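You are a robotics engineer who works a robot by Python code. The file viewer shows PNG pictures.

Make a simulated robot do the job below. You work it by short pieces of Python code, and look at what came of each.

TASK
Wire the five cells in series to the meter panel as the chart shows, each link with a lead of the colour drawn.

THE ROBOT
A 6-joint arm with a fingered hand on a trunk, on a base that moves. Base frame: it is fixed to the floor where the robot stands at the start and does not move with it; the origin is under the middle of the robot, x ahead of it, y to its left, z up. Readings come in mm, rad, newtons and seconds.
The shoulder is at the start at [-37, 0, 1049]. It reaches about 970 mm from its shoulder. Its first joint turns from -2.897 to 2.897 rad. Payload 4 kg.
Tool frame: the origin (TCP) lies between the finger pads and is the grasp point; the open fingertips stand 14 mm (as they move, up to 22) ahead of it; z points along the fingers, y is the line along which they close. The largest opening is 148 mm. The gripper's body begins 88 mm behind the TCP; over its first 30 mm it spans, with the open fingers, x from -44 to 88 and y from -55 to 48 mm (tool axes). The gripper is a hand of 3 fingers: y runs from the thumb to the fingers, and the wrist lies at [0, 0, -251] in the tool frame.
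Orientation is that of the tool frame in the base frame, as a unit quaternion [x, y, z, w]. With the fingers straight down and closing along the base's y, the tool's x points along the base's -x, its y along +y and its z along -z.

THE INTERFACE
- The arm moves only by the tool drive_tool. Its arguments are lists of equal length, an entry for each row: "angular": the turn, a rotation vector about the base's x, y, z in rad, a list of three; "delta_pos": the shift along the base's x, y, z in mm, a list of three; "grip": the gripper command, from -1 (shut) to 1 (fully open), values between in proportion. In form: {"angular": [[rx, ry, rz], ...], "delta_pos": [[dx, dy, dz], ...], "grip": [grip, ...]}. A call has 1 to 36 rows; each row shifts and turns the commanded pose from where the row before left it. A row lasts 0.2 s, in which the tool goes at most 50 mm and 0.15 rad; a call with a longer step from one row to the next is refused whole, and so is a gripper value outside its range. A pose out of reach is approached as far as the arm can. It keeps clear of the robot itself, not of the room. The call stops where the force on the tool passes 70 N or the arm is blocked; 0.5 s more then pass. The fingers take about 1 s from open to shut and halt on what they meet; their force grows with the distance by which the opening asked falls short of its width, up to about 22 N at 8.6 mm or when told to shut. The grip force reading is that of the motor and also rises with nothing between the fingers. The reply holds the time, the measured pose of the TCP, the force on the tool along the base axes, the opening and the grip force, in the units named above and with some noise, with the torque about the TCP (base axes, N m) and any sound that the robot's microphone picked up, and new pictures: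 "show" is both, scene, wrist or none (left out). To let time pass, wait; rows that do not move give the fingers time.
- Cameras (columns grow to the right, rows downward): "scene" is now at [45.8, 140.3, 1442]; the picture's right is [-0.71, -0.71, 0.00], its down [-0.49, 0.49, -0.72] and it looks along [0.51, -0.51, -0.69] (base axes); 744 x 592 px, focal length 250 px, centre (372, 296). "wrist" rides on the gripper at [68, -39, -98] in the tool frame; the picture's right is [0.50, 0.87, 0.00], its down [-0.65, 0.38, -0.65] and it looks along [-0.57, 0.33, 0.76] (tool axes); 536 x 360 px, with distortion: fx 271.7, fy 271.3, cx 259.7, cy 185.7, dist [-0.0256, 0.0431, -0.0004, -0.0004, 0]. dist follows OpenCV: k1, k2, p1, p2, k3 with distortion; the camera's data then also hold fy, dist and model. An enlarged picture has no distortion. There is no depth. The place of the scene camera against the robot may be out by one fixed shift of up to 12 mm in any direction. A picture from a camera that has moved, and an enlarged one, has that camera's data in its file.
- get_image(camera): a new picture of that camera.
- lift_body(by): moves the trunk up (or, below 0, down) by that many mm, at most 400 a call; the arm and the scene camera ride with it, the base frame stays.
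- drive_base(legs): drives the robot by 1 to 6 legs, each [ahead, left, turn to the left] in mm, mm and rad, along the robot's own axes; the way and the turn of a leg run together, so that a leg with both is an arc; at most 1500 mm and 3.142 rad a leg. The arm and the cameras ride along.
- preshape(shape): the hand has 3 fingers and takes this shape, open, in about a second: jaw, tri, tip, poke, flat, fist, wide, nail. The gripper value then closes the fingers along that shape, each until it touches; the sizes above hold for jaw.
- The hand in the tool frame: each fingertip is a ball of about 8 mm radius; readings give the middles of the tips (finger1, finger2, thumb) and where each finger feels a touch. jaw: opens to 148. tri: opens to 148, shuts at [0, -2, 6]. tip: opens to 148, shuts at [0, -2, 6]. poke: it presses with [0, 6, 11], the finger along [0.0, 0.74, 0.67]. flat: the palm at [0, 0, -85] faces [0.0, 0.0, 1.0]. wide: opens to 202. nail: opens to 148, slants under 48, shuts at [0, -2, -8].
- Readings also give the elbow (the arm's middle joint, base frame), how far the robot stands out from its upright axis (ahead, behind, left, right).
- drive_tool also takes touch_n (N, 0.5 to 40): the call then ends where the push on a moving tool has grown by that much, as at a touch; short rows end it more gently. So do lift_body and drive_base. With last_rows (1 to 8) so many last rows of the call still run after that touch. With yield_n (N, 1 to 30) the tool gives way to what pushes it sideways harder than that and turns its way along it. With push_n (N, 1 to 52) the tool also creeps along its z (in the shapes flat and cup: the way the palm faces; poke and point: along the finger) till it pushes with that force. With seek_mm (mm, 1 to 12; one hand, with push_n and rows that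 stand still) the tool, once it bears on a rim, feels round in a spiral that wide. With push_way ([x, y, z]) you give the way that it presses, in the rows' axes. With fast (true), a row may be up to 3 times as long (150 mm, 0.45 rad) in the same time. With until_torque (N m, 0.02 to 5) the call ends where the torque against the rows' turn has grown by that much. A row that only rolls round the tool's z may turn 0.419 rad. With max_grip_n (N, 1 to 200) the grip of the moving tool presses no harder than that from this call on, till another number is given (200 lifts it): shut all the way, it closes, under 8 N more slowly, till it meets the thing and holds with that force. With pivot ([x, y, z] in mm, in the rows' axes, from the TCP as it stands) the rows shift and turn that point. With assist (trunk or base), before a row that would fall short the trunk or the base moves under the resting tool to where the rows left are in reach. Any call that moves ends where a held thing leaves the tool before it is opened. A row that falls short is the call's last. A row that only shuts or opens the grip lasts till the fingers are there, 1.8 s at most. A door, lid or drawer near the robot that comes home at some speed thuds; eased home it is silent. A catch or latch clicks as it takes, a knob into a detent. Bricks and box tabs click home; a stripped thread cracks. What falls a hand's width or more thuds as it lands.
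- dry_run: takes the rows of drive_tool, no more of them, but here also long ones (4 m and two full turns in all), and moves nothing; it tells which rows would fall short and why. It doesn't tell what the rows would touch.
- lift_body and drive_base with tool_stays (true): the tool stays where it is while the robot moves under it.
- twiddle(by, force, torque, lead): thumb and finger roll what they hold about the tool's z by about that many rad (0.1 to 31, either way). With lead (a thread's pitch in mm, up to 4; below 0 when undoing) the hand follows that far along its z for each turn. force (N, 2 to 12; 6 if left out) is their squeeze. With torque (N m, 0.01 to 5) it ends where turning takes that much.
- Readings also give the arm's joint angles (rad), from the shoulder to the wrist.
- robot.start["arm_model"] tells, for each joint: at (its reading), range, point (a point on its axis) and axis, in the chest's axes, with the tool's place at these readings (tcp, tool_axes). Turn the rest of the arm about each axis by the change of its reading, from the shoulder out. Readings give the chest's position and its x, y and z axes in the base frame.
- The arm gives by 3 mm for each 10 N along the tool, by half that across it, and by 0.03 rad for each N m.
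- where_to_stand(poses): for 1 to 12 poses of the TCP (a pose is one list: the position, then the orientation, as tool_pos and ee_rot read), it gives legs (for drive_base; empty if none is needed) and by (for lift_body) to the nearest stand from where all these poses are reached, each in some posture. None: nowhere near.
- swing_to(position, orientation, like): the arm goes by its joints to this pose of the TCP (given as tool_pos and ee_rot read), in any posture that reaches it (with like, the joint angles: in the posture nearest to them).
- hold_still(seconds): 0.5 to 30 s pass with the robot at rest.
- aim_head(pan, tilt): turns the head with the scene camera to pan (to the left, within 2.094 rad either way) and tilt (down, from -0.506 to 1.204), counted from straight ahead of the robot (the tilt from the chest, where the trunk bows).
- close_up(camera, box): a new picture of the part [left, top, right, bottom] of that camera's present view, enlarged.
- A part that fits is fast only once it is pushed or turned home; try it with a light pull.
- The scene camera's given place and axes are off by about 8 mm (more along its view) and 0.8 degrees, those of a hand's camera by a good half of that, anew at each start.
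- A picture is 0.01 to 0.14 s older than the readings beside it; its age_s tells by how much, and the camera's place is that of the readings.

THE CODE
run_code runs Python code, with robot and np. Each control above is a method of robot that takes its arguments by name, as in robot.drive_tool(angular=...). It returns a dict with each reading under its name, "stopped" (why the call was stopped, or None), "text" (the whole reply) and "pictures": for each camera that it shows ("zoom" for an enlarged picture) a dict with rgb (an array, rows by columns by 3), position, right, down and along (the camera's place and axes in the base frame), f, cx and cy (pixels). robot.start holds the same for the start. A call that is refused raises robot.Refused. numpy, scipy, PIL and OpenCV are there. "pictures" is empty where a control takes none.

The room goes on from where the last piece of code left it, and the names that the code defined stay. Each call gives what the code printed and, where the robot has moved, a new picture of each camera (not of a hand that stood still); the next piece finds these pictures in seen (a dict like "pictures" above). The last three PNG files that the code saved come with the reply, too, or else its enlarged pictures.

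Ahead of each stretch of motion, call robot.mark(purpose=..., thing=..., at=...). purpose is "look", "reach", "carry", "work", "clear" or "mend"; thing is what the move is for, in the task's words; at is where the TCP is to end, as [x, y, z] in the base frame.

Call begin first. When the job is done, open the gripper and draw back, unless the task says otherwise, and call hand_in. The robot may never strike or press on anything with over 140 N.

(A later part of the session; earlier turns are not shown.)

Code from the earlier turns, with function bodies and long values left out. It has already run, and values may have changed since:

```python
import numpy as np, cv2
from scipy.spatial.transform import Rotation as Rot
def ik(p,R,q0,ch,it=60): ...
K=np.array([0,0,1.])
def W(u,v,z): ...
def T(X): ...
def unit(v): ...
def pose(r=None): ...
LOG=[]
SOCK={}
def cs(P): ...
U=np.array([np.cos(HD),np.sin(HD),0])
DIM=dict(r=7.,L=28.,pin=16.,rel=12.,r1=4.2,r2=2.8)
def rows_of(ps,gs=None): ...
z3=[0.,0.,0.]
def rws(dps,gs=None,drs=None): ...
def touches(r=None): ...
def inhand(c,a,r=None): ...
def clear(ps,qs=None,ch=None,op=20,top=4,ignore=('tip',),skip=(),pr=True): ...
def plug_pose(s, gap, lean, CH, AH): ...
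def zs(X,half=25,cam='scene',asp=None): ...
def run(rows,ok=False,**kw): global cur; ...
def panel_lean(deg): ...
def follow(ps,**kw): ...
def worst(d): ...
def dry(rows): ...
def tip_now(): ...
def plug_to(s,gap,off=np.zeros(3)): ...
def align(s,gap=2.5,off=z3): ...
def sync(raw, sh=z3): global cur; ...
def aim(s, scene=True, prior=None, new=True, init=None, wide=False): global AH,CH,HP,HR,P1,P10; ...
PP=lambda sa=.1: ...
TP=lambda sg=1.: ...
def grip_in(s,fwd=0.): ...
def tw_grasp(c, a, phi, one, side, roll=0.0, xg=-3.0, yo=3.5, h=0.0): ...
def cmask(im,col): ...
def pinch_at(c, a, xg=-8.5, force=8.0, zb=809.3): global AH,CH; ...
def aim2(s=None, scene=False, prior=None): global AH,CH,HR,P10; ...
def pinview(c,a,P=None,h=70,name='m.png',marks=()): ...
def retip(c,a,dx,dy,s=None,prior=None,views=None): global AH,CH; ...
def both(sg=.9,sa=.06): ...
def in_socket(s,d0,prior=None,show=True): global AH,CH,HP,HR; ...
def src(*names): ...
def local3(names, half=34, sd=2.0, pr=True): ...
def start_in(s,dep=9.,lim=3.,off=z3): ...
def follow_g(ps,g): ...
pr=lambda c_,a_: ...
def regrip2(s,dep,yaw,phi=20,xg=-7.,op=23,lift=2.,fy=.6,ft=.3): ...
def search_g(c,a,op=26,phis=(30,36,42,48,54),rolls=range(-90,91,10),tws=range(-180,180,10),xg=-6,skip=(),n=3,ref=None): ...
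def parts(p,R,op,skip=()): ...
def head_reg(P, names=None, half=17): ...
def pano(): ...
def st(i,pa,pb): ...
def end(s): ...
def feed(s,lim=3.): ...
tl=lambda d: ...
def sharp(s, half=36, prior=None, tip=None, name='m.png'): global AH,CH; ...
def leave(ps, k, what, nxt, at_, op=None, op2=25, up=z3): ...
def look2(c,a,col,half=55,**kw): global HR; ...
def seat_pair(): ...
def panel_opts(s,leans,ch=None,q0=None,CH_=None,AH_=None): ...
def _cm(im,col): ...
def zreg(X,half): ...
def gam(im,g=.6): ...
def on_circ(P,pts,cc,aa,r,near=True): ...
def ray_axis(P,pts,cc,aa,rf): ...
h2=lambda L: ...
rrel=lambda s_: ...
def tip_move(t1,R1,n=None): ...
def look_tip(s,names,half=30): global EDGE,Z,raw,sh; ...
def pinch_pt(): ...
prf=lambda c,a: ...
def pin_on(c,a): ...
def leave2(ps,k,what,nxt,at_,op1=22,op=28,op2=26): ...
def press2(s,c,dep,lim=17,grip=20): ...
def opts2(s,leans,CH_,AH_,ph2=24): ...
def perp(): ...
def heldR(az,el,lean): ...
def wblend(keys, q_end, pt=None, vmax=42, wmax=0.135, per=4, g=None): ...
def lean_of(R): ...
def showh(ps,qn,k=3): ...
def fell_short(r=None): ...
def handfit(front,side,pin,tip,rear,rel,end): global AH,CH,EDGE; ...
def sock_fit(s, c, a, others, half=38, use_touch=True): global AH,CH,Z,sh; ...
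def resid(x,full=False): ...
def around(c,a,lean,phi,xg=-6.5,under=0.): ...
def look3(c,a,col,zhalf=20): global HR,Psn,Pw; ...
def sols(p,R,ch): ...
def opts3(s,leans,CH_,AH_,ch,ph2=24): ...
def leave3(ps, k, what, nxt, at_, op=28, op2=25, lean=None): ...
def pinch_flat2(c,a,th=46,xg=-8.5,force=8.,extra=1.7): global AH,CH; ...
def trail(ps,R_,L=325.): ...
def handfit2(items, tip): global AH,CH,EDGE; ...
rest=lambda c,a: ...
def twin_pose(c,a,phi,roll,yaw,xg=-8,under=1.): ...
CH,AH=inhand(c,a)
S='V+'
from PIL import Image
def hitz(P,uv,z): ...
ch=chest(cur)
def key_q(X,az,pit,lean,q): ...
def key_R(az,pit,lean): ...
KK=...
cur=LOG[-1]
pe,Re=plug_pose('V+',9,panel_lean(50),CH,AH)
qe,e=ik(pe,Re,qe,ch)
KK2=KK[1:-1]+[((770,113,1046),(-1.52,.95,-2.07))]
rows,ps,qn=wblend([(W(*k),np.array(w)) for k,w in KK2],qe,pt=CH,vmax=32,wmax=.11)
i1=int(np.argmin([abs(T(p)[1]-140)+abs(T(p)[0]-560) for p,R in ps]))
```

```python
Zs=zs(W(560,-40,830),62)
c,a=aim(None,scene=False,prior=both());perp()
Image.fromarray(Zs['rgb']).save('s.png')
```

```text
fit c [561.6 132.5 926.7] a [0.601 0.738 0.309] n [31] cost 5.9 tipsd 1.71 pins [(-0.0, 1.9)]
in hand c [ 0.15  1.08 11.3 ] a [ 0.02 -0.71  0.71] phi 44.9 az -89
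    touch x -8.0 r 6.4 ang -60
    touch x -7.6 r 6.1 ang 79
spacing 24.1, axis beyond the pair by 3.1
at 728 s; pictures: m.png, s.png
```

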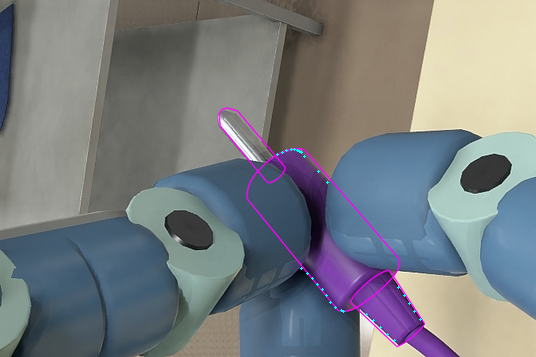

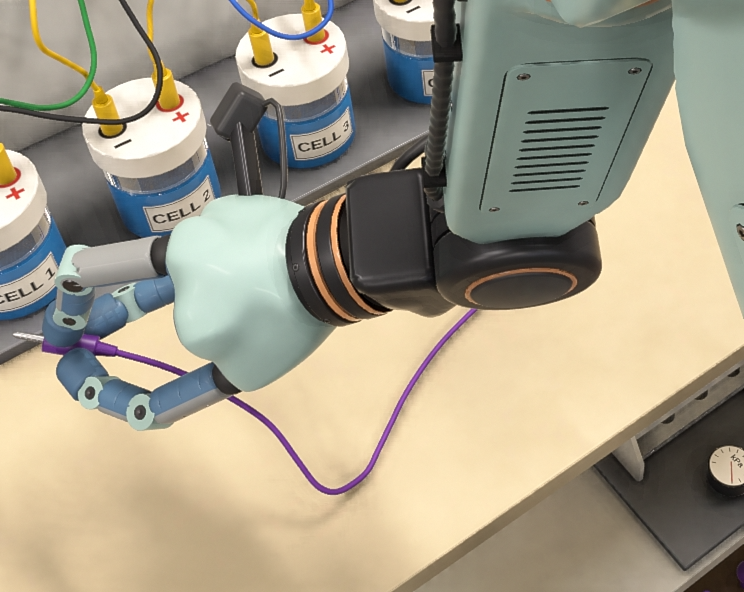

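```python
print(T(hitz(cs(Zs),(470,312),802)),T(hitz(cs(Zs),(400,405),802)))
cur=LOG[-1]
pe,Re=plug_pose('V+',9,panel_lean(50),CH,AH);qe,e=ik(pe,Re,qe,ch)
KK3=KK2[4:]
rows,ps,qn=wblend([(W(*k),np.array(w)) for k,w in KK3],qe,pt=CH,vmax=30,wmax=.11)
print(len(ps),KK3[0]);clear(ps,qn,ch,op=18,top=4)
assert dry(rows_of([pose()]+ps[1:]))
follow(ps);touches();print(cur['touch'],fell_short())
c,a=aim('V+',scene=False,prior=both());perp()
```

```text
[530.4 -92.4 802. ] [498.8 -18.1 802. ]
23 ((566, 245, 985), (-1.05, -0.7, -2.65))
clear [('cord g', (-9, 'fin', 21)), ('plug V-', (11, 'fin', 22)), ('panel', (20, 'tip', 22)), ('cord k', (29, 'fin', 22))]
dry: every row is in reach
t 732.0 | uvz [ 693.   181.6 1074.1] F [ 0.2  0.5 -0.6] w 17.8 gf 7.3 q [-0.42, 0.29, 0.0, 1.76, -1.6, 0.76, -1.9] STOP: stopped in row 18: the held thing left the tool; the commanded pose is now the measured on
    stops so far 1
t 733.8 | uvz [ 798.3  120.7 1018.4] F [-0.3  1.   1.5] w 15.5 gf 7.9 q [-0.3, 0.67, 0.0, 1.24, -1.38, 0.97, -2.3] 
    stops so far 1
   tipsW [array([ 799. ,  109.2, 1024.6]), array([ 798.9,  123.5, 1006.5]), array([ 805.9,  124.4, 1021.5])] touchW [array([ 797.9,  111.8, 1018.9]), array([ 797.8,  118.9, 1009.4]), array([ 806.2,  118. , 1016.3])]
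[[6.0, 4.9, 4.3], [-5.8, 5.3, 4.7], [0.2, -3.2, 8.0]] False
   holes [('V+', [0.62, 0.22], np.float64(1.37))]
fit c [ 806.8  113.3 1012.7] a [ 0.999  0.035 -0.01 ] n [31] cost 4.2 tipsd 1.32 pins [(0.1, 2.3)]
in hand c [ 0.2   1.15 12.14] a [-0.02 -0.72  0.69] phi 46.3 az -91
    touch x -8.2 r 6.4 ang -62
    touch x -8.0 r 6.6 ang 67
    touch x 0.3 r 6.0 ang -1
tip - socket [-7.7  2.3 -2. ] tilt 1.9 hand vs reading [0.8 0.  0.2]
spacing 23.1, axis beyond the pair by 4.4
at 734 s; pictures: scene, wrist, m.png
```

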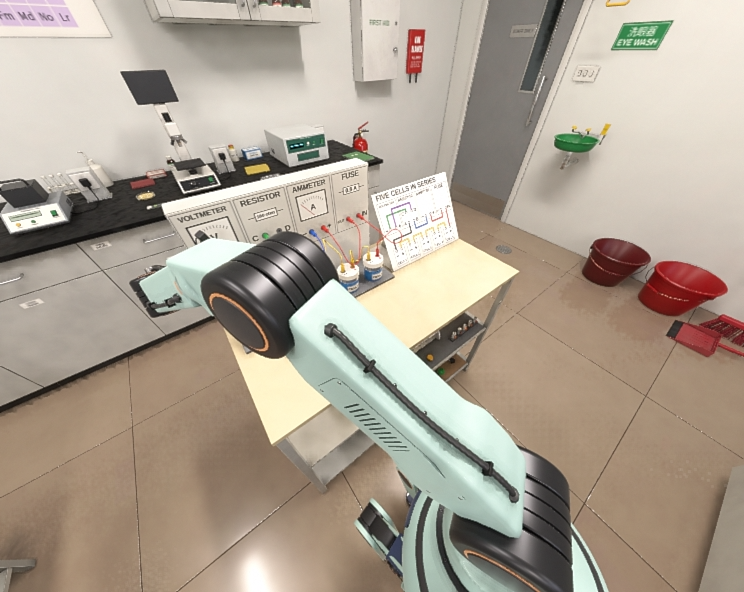

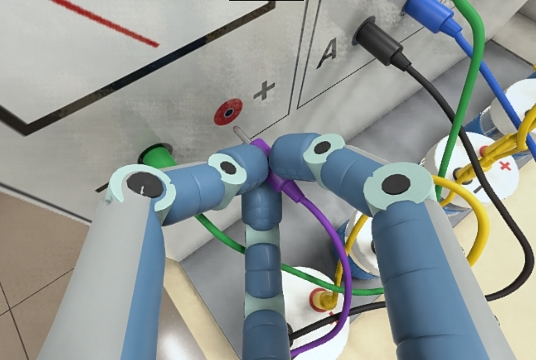

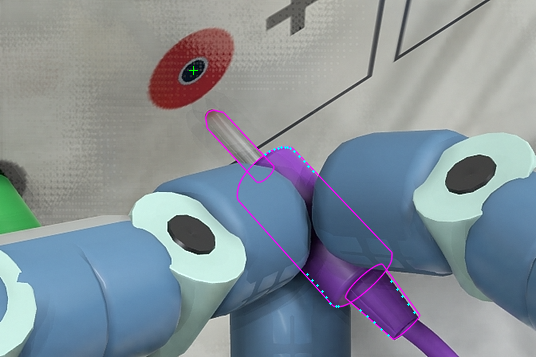

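```python
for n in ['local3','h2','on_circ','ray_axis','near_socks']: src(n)
sh=local3(['V+','D'] )
Z=zreg(c+8*a,34);Zf=zreg(c+21*a,17);Zr=zreg(c-15*a,17)
EDGE={}
for nm,Q in(('zf.png',Zf),('zr.png',Zr)):
    Image.fromarray(cv2.resize(Q['rgb'],None,fx=2,fy=2,interpolation=cv2.INTER_CUBIC)).save(nm)
print(Zf['f']/((c+29*a-Zf['position'])@Zf['along']))
```

```text
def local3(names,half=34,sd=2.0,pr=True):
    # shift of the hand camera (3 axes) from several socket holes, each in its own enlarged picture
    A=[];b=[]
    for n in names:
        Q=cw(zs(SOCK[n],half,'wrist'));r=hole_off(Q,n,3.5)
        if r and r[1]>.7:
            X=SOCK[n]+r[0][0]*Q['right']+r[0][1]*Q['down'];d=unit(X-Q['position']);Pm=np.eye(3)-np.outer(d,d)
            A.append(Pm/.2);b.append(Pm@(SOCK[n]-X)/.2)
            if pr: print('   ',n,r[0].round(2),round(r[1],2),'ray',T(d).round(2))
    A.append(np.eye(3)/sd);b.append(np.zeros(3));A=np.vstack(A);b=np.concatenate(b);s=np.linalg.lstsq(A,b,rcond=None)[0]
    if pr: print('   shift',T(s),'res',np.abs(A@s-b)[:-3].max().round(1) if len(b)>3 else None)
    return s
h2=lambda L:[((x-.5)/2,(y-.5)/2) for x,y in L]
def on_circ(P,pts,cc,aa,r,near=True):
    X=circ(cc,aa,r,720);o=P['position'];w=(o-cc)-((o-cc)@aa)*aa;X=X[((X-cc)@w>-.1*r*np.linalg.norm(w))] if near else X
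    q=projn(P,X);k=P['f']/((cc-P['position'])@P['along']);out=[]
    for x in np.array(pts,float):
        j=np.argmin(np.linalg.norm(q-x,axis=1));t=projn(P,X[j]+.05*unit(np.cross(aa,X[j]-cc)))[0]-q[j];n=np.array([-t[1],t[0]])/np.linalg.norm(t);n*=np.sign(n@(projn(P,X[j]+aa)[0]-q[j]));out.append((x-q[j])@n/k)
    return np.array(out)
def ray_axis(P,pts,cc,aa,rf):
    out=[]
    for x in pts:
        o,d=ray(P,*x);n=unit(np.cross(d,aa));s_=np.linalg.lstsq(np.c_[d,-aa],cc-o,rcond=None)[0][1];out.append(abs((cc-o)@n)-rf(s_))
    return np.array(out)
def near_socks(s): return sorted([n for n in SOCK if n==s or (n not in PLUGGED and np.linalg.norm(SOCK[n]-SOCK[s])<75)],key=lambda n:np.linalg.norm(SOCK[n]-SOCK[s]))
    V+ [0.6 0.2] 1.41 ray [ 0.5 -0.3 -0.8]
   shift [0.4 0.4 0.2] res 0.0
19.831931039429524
at 734 s; pictures: zf.png, zr.png
```

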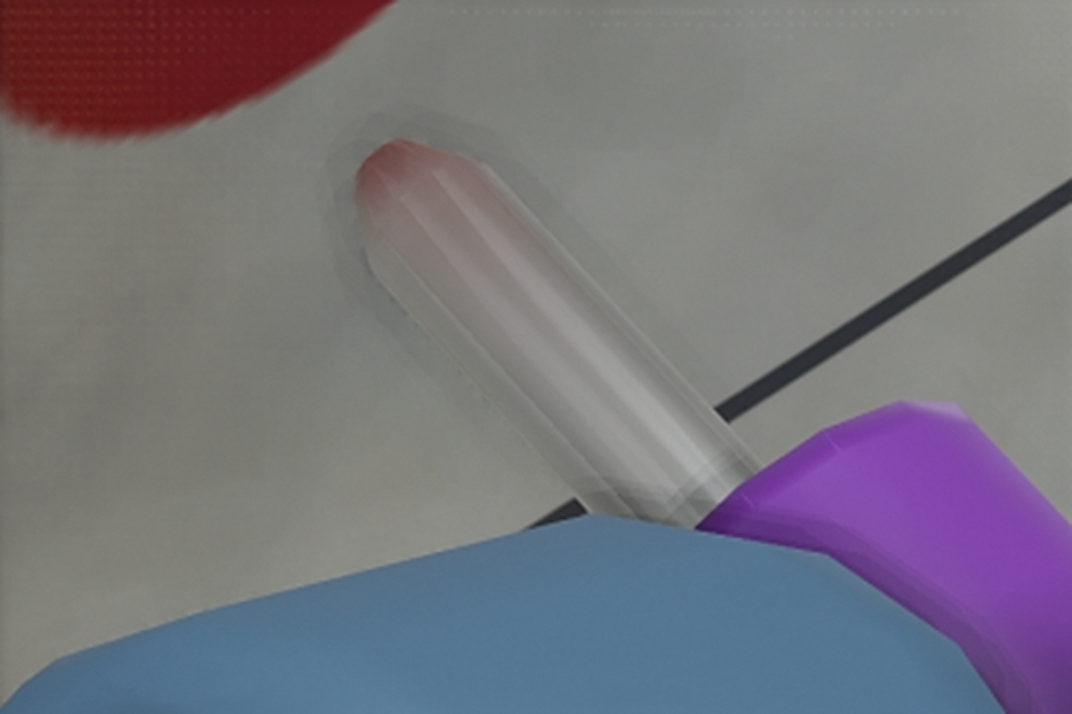

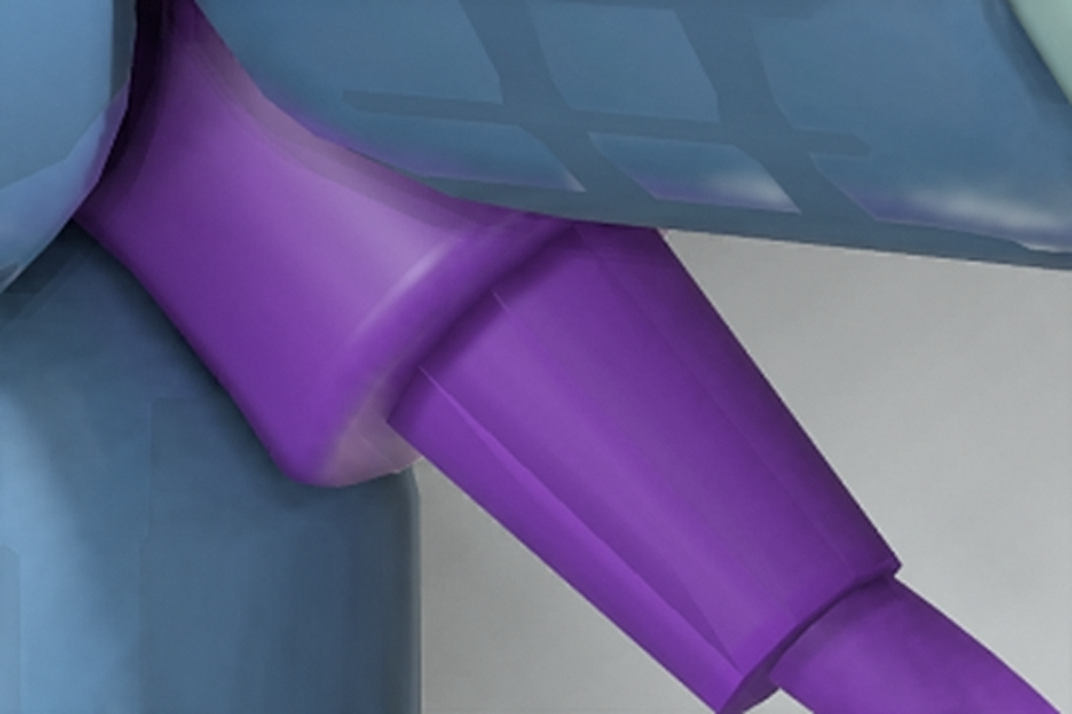

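```python
items=[(Zf,'front',[(740,488),(780,460),(826,430),(865,416),(900,403)]),(Zf,'side',[(990,440),(1030,487),(1065,528)]),
(Zf,'pin',[(490,168),(600,288),(715,411),(760,466),(375,275),(470,377),(578,498)]),
(Zr,'side',[(100,243),(160,307),(220,378)]),(Zr,'rearfar',[(340,487),(375,481),(405,469)]),
(Zr,'base',[(392,412),(420,367),(460,322),(497,288),(540,253),(570,228)]),
(Zr,'rel',[(440,470),(550,567),(690,688),(680,255),(780,395),(885,548)])]
c,a=handfit2(items,(378,160));perp()
```

```text
[[7.7, 6.6, 6.0, 3.3, 2.7], [1.1, 0.3, -0.4], [-0.1, -0.2, 0.0, -0.7, -0.0, -0.2, 0.1], [-1.0, -1.4, -0.5], [-10.0, -13.4, -15.4], [-3.2, -4.7, -3.6, -3.7, -4.4, -4.4], [-48.7, -48.4, -48.4, -49.4, -49.7, -50.8], [-4.9, -5.0], [7.9, 3.2, 5.9, 0.0, 1.1, -6.9]]
in hand c [-2.89  2.88 17.21] a [ 0.07 -0.81  0.59] phi 54.0 az -85
    touch x -8.6 r 13.2 ang -43
    touch x -9.5 r 9.0 ang 17
    touch x -0.3 r 11.5 ang -13
tip sd 0.23
tip - socket [-5.8  1.9 -3.1] tilt 9.4
spacing 23.1, axis beyond the pair by 10.4
at 734 s; pictures: m.png
```

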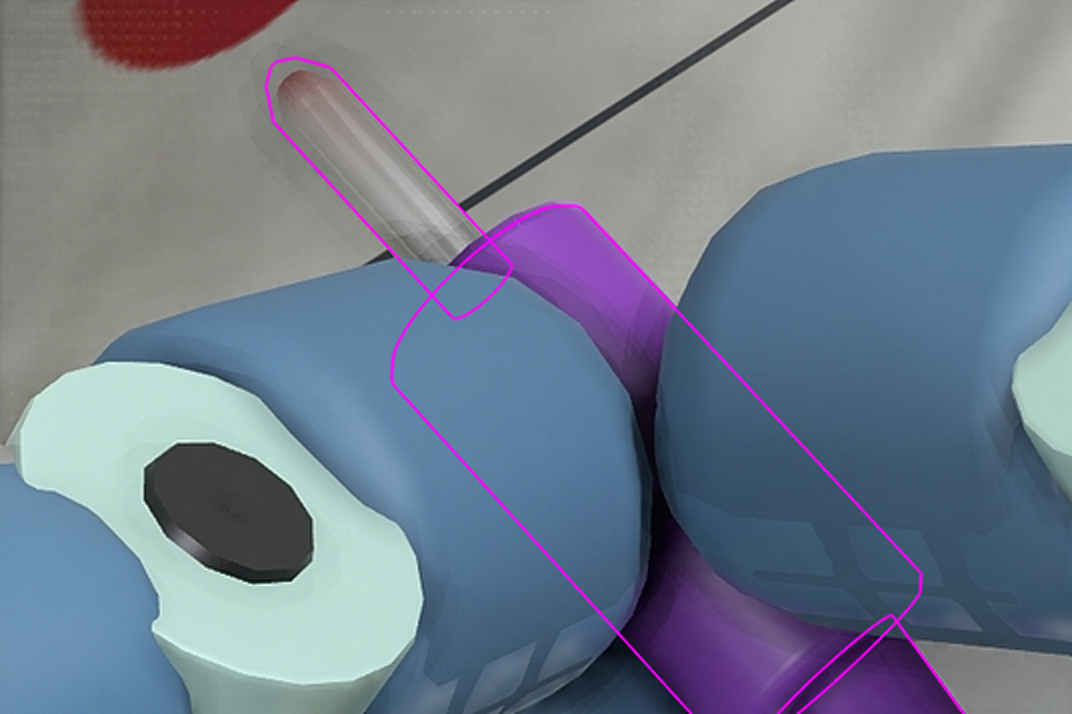

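```python
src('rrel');print(DIM)
try: print([rrel(s) for s in(-13,-18,-23)])
except Exception as e: print(e)
```

```text
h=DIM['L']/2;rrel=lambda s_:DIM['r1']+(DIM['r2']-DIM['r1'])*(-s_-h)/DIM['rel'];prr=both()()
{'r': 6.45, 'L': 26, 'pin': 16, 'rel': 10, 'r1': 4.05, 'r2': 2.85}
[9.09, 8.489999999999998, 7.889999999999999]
at 734 s; pictures: none, as the robot has not moved
```

```python
rrel=lambda s_:DIM['r1']+(DIM['r2']-DIM['r1'])*(-s_-13.)/DIM['rel']
import dis,types
mine=set('n r im ch p0 R0 keys rows ps qn qh Z2 P res_ t Pw im2 s col TW pg Rg q0 qg e q X d j th h pg_ Rg_ c2 a2 p R spec KEYS az pit le pe Re qe KK tr i a_ pull i1 Zs nm Q items hitz key_q key_R'.split())
def gl(co):
    o={x.argval for x in dis.get_instructions(co) if x.opname=='LOAD_GLOBAL'}
    for k in co.co_consts:
        if isinstance(k,types.CodeType): o|=gl(k)
    return o
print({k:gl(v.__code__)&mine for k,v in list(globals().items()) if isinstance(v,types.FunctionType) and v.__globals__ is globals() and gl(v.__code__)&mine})
p,R=pose();c,a=p+R@np.array([.2,1.15,12.14]),R@unit([-.02,-.72,.69])
c,a=handfit2(items,(378,160));perp()
```

```text
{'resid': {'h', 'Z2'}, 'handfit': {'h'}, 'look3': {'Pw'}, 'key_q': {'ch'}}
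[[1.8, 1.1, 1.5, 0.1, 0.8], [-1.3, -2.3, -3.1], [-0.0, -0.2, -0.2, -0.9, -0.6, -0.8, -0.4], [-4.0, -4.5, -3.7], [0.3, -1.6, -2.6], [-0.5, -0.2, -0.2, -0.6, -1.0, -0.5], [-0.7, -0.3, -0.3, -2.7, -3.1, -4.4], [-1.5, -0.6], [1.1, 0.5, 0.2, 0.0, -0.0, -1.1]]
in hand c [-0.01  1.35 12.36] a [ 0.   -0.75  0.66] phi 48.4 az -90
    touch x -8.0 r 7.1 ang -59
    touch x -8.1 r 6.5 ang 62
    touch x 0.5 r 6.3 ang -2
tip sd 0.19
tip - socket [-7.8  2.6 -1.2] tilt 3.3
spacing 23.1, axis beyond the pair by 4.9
at 734 s; pictures: m.png
```

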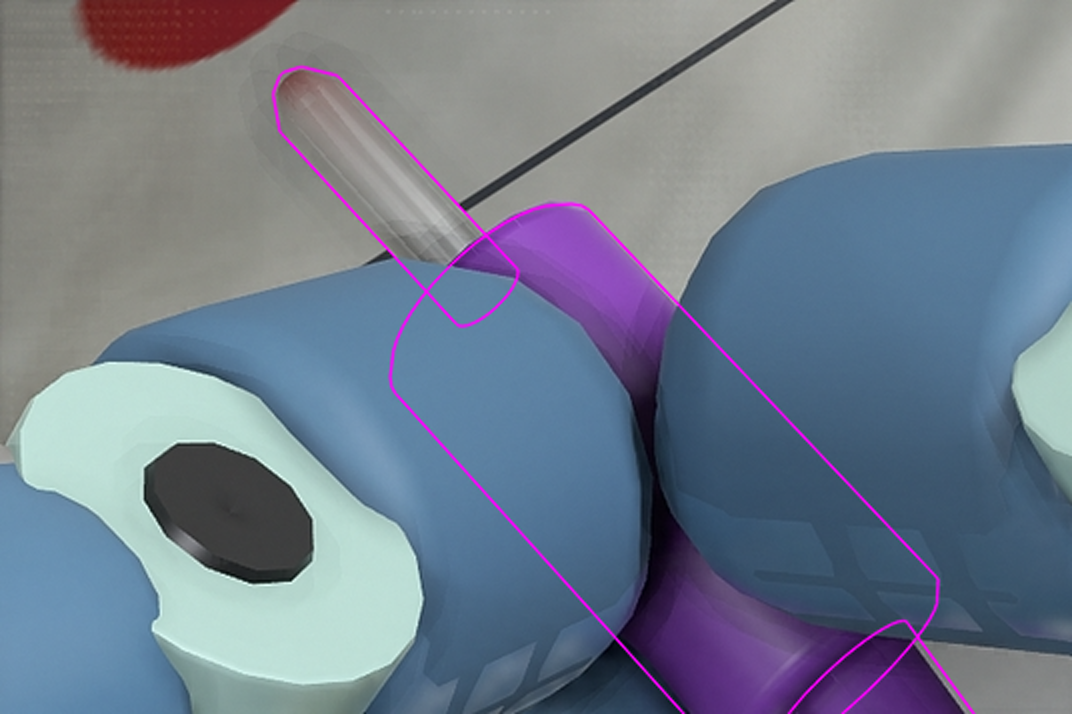

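```python
h=13.
p,R=pose();a_m=unit(a+.3*(R@unit([-.02,-.72,.69])-a));c_m=c+29*a+W(0,-.1,-.25)-29*a_m;CH,AH=inhand(c_m,a_m)
v=np.cross(a_m,U);Rf=Rot.from_rotvec(v).as_matrix()@R
robot.mark(purpose='work',thing='purple plug into V+',at=[float(x) for x in SOCK[S]+(16-29)*U-Rf@CH])
tip_move(SOCK[S]-2.5*U,Rf);print(cur['touch'])
c,a=look_tip(S,['V+'])
```

```text
t 734.9 | uvz [ 804.   119.3 1020.8] F [-1.1  0.1 -0.1] w 13.4 gf 7.8 q [-0.3, 0.71, 0.0, 1.15, -1.31, 1.02, -2.38] 
    stops so far 1
[[6.0, 5.1, 6.4], [-5.8, 4.9, 6.8], [1.5, -2.5, 6.4]]
    V+ [-1.3 -0.3] 0.99 ray [ 0.5 -0.3 -0.8]
   shift [-0.9 -0.9 -0.2] res 0.1
tip - socket [-2.4  0.  -0.1] tilt 0.4 tip px [369. 222.]
at 735 s; pictures: scene, wrist, m.png
```

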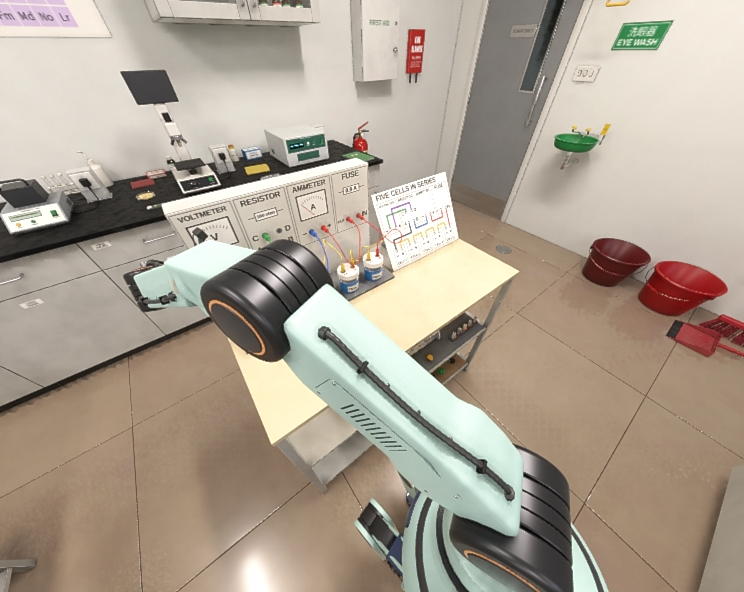

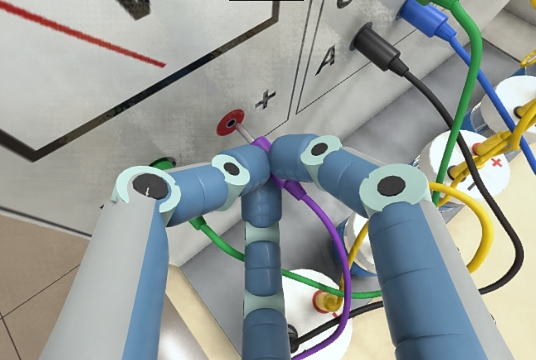

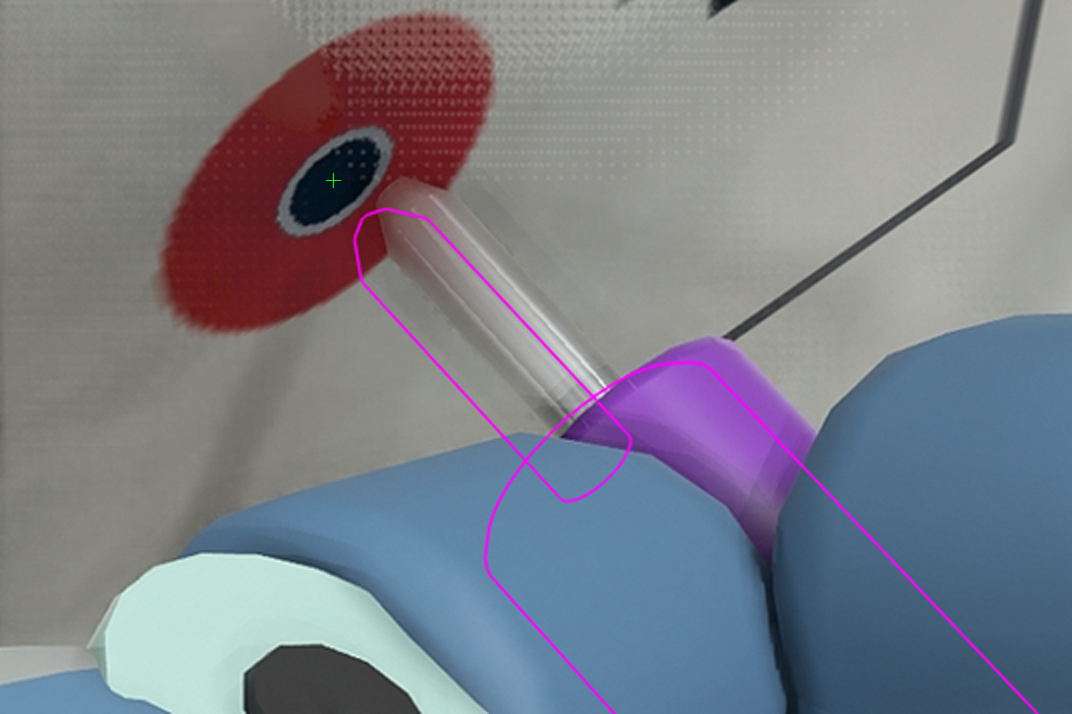

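```python
print(cur['fingertips'],cur['grip_width'])
Zf=zreg(c+21*a,17);Zr=zreg(c-15*a,20)
for nm,Q in(('zf.png',Zf),('zr.png',Zr)):
    Image.fromarray(cv2.resize(Q['rgb'],None,fx=2,fy=2,interpolation=cv2.INTER_CUBIC)).save(nm)
print(Zf.get('age_s'))
```

```text
[[10.9, 3.2, 4.5], [-11.0, 3.3, 4.3], [-0.2, -8.0, 2.4]] 13.4
0.038
at 737 s; pictures: zf.png, zr.png
```

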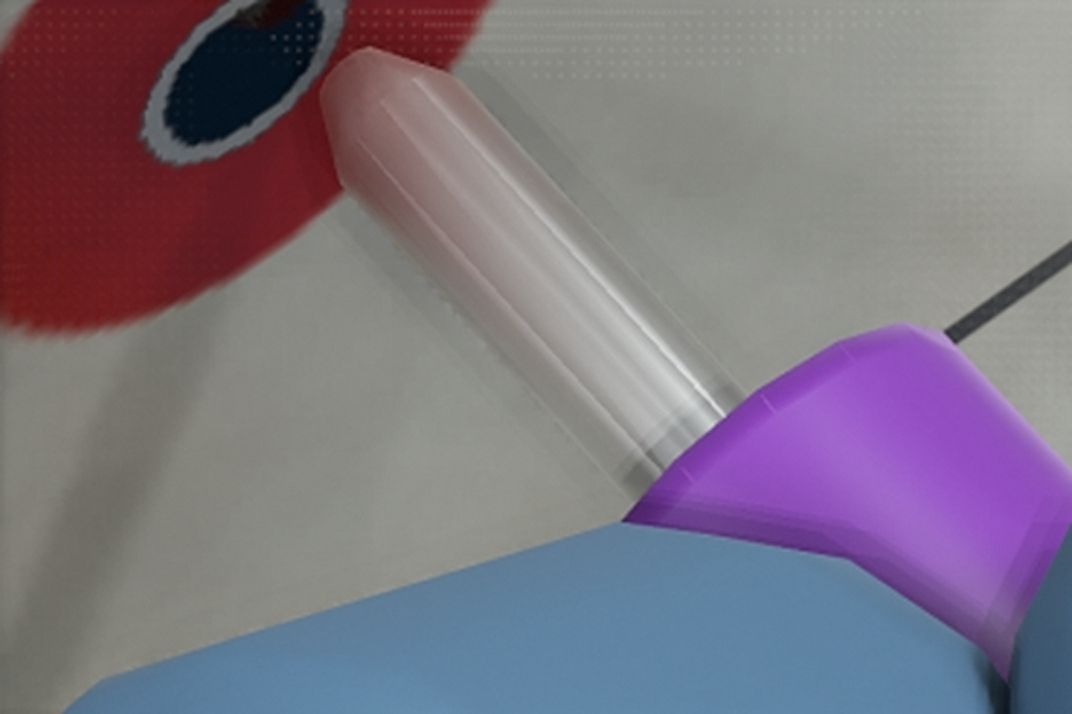

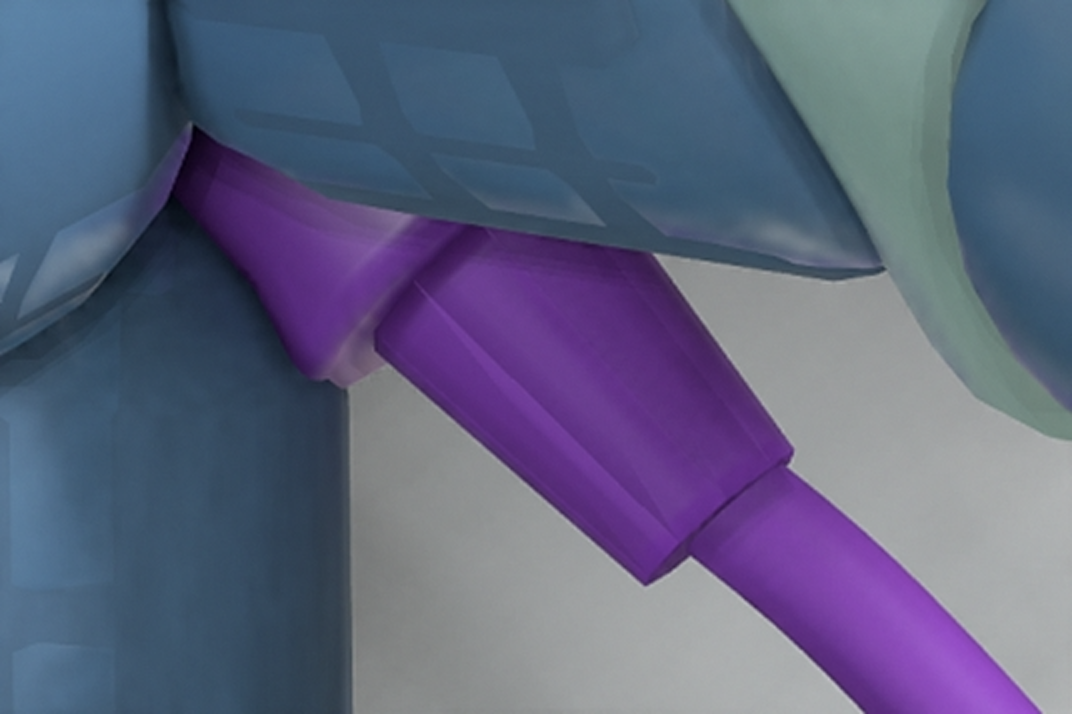

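```python
items=[(Zf,'front',[(628,515),(670,464),(757,394),(838,343),(900,323)]),(Zf,'side',[(975,362),(1020,418),(1065,472)]),
(Zf,'pin',[(455,75),(600,235),(742,395),(345,188),(490,345),(635,502)]),
(Zr,'side',[(190,212),(235,262)]),(Zr,'rearfar',[(345,387),(380,371)]),
(Zr,'base',[(378,325),(415,280),(450,250),(485,228)]),(Zr,'endfar',[(650,584),(685,560)]),
(Zr,'rel',[(400,372),(520,475),(630,570),(665,268),(725,355),(785,442)])]
c_old,a_old=c,a
Zn=zreg(c+21*a,17)
both0=both
both=lambda sg=.9,sa=.06:(lambda:(lambda c_,a_:np.r_[(a_-a_old)/.08,(pose()[1].T@(c_-pose()[0]))[0]/.5]))
try: c,a=handfit2(items,(345,68))
finally: both=both0
perp()
Image.fromarray(cv2.resize(np.dstack([Zf['rgb'][...,0],Zn['rgb'][...,1],Zn['rgb'][...,2]]),None,fx=2,fy=2,interpolation=cv2.INTER_CUBIC)).save('d.png')
```

```text
[[2.0, 2.9, 1.0, 0.7, 0.0], [-0.7, -2.4, -3.7], [-0.7, -1.1, -2.0, 0.2, 0.1, 0.1], [-12.8, -12.6], [-1.4, -2.8], [0.8, 0.6, -0.8, -3.5], [-1.4, -0.9], [1.8, 1.8, 1.9, -3.4, -4.2, -5.0], [-0.6, -0.7], [0.0, 0.3, 0.9, 0.6]]
in hand c [ 0.28  2.63 15.51] a [ 0.04 -0.78  0.63] phi 51.2 az -87
    touch x -7.4 r 8.2 ang -46
    touch x -7.4 r 7.9 ang 49
    touch x -1.7 r 10.4 ang -5
tip sd 0.21
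tip - socket [-1.3 -2.  -0.1] tilt 3.9
spacing 21.9, axis beyond the pair by 8.3
at 740 s; pictures: m.png, d.png
```

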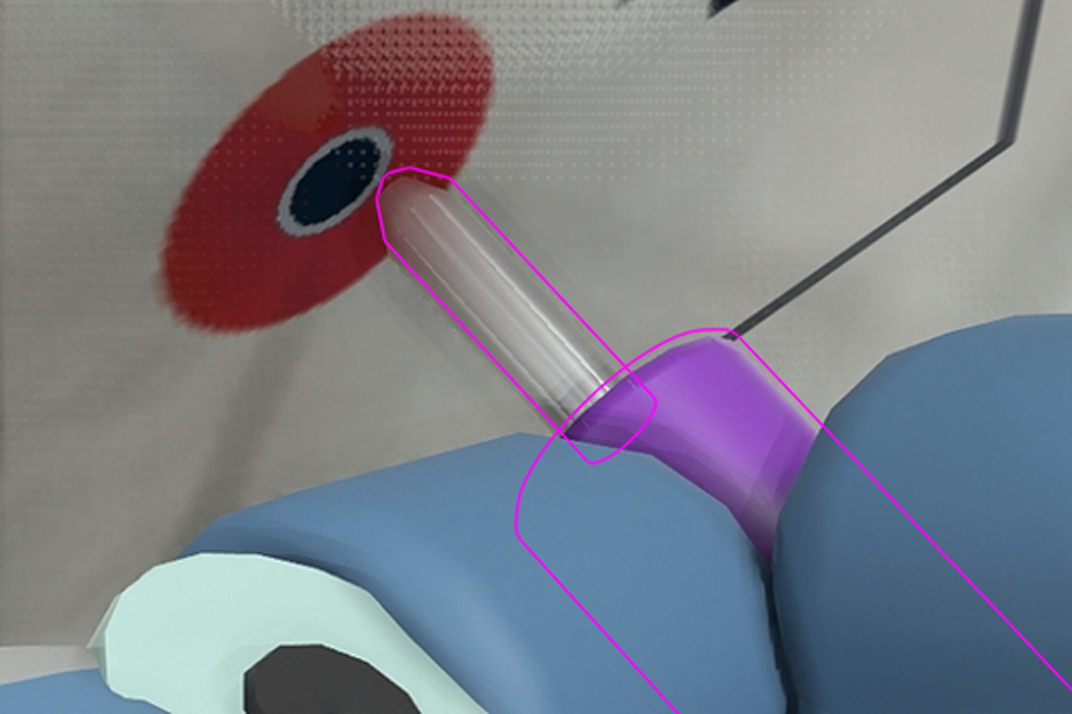

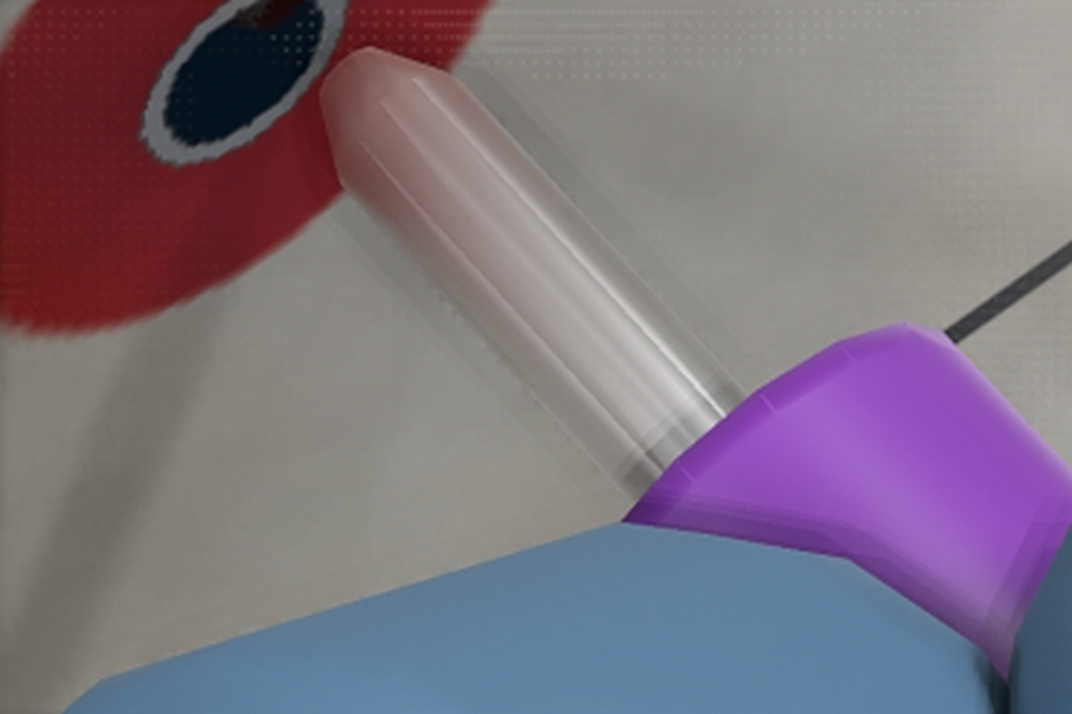

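```python
items2=[it for it in items if not(it[0] is Zr and it[1]=='side')]
Z=zreg(c+8*a,34)
both=lambda sg=.9,sa=.06:(lambda:(lambda c_,a_:np.r_[(a_-a_old)/.15,(pose()[1].T@(c_-pose()[0]))[0]/.5]))
try: c,a=handfit2(items2,(345,68))
finally: both=both0
perp();r=robot.get_image(camera='wrist');print(r.get('touch'),r.get('fingertips'),r.get('grip_width'))
```

```text
[[0.2, 1.4, 0.1, 0.4, 0.8], [0.9, -0.7, -1.9], [-0.2, -0.4, -1.1, -0.4, -0.7, -1.0], [-0.0, -1.5], [0.3, 0.7, -0.4, -2.8], [-0.5, 0.7], [-1.5, -1.8, -1.9, -0.7, -1.3, -2.0], [-1.4, -0.6], [0.0, 0.1, 0.4, 1.0]]
in hand c [ 0.5   2.28 14.73] a [ 0.04 -0.77  0.63] phi 50.6 az -87
    touch x -7.3 r 7.4 ang -49
    touch x -7.3 r 7.5 ang 55
    touch x -1.6 r 9.5 ang -5
tip sd 0.21
tip - socket [-1.5 -1.8  0.4] tilt 3.5
spacing 21.9, axis beyond the pair by 7.4
None None None
at 742 s; pictures: m.png
```

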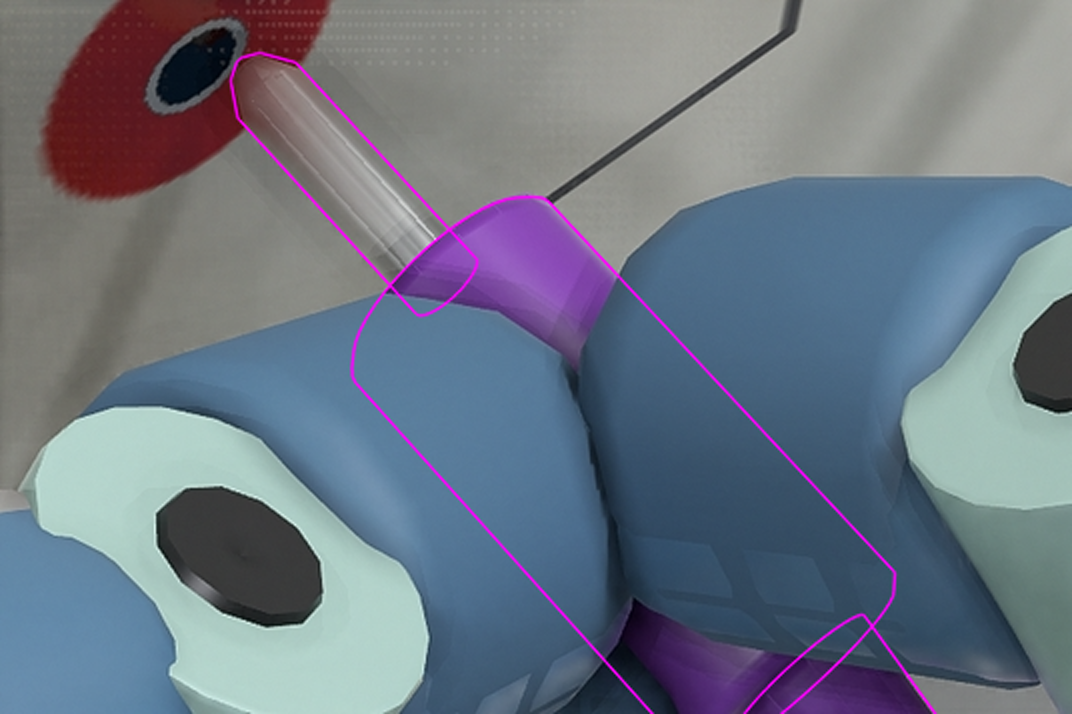

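```python
p,R=pose();v=np.cross(a,U)*.6;Rf=Rot.from_rotvec(v).as_matrix()@R
tip_move(SOCK[S]-1.3*U,Rf);print(cur['touch'],cur['fingertips'])
c,a=look_tip(S,['V+'])
```

```text
t 744.9 | uvz [ 803.8  119.2 1021.1] F [-0.9 -0.  -0.3] w 7.2 gf 8.3 q [-0.3, 0.71, 0.0, 1.15, -1.31, 1.02, -2.38] STOP: stopped in row 2: the held thing left the tool; the commanded pose is now the measured one
    stops so far 1
t 745.6 | uvz [ 805.4  121.7 1020.9] F [-1.3 -0.3  1. ] w 7.2 gf 7.8 q [-0.3, 0.73, 0.0, 1.1, -1.26, 1.04, -2.45] 
    stops so far 1
[[6.0, 4.4, 11.1], [-5.4, 4.1, 10.6], None] [[10.1, 2.9, 4.7], [-10.2, 2.5, 5.3], [0.9, -6.5, 3.0]]
    V+ [0.2 0.2] 1.19 ray [ 0.5 -0.3 -0.8]
   shift [0.2 0.  0.1] res 0.0
tip - socket [-1.1  0.8 -0.4] tilt 1.5 tip px [406. 240.]
at 746 s; pictures: scene, wrist, m.png
```

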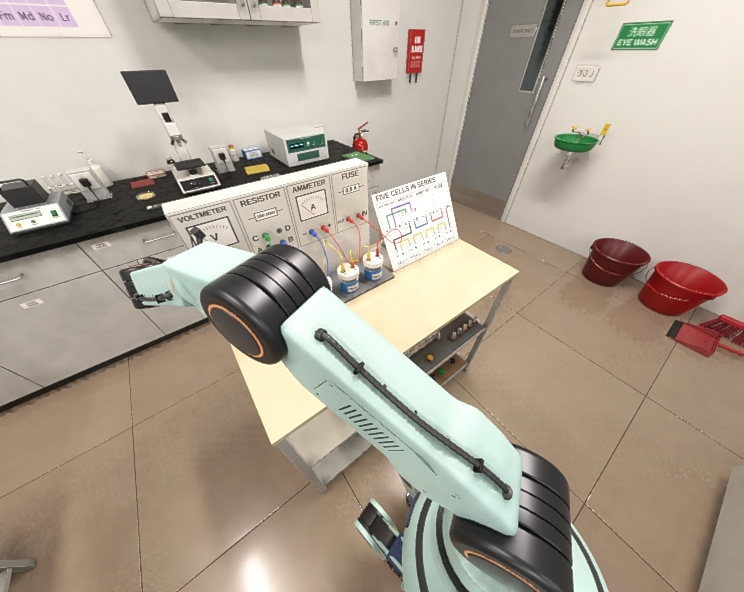

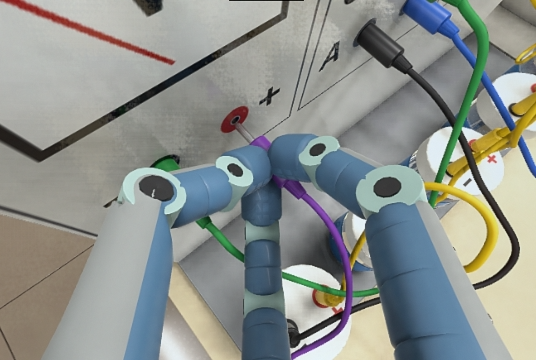

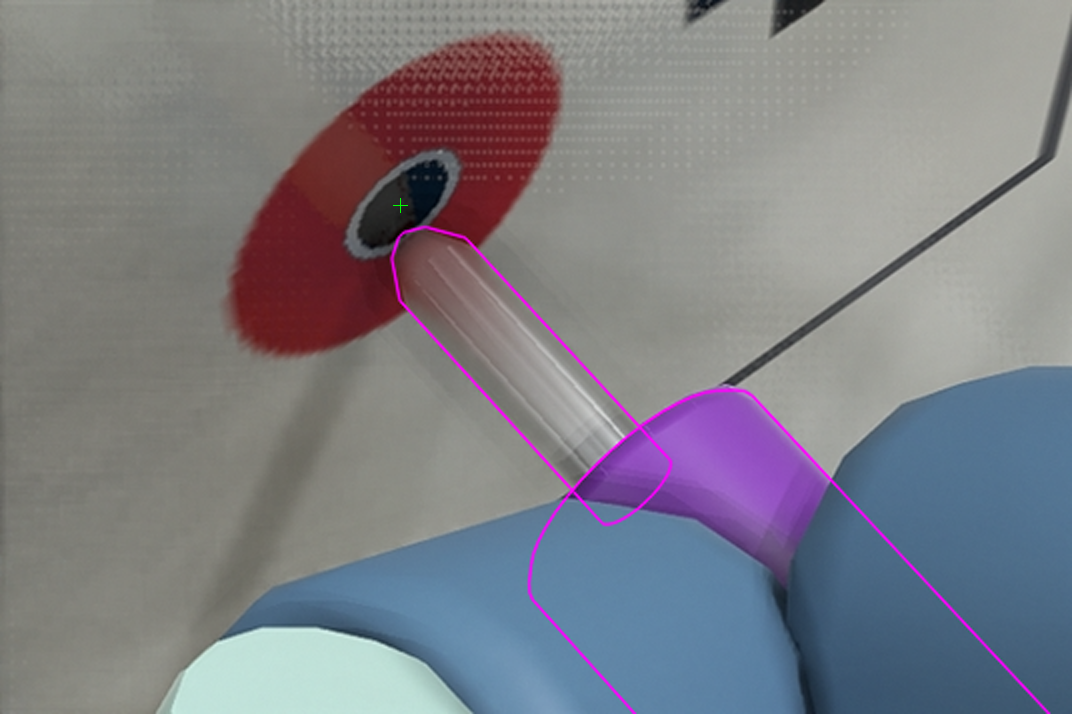

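```python
run(rws([W(.5,-.75,.3),W(1.3,0,0),W(1.4,0,0),W(1.4,0,0),W(.8,0,0),z3]),touch_n=3,ok=True);touches();print(cur['touch'])
c,a=look_tip(S,[] ,half=34)
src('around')
```

```text
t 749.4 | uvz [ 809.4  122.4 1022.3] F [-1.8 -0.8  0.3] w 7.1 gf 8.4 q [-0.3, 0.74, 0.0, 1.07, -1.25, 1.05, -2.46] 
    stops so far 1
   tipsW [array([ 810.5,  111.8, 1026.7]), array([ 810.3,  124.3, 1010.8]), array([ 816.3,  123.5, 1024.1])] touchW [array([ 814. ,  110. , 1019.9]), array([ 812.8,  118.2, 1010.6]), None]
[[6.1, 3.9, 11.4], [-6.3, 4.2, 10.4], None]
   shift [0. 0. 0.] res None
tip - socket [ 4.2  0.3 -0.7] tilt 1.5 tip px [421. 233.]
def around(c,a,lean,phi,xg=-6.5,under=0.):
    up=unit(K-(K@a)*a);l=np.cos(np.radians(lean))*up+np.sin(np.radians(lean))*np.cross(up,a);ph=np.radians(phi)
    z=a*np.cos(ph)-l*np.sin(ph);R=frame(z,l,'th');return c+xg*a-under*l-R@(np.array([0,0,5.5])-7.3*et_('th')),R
at 750 s; pictures: scene, wrist, m.png
```

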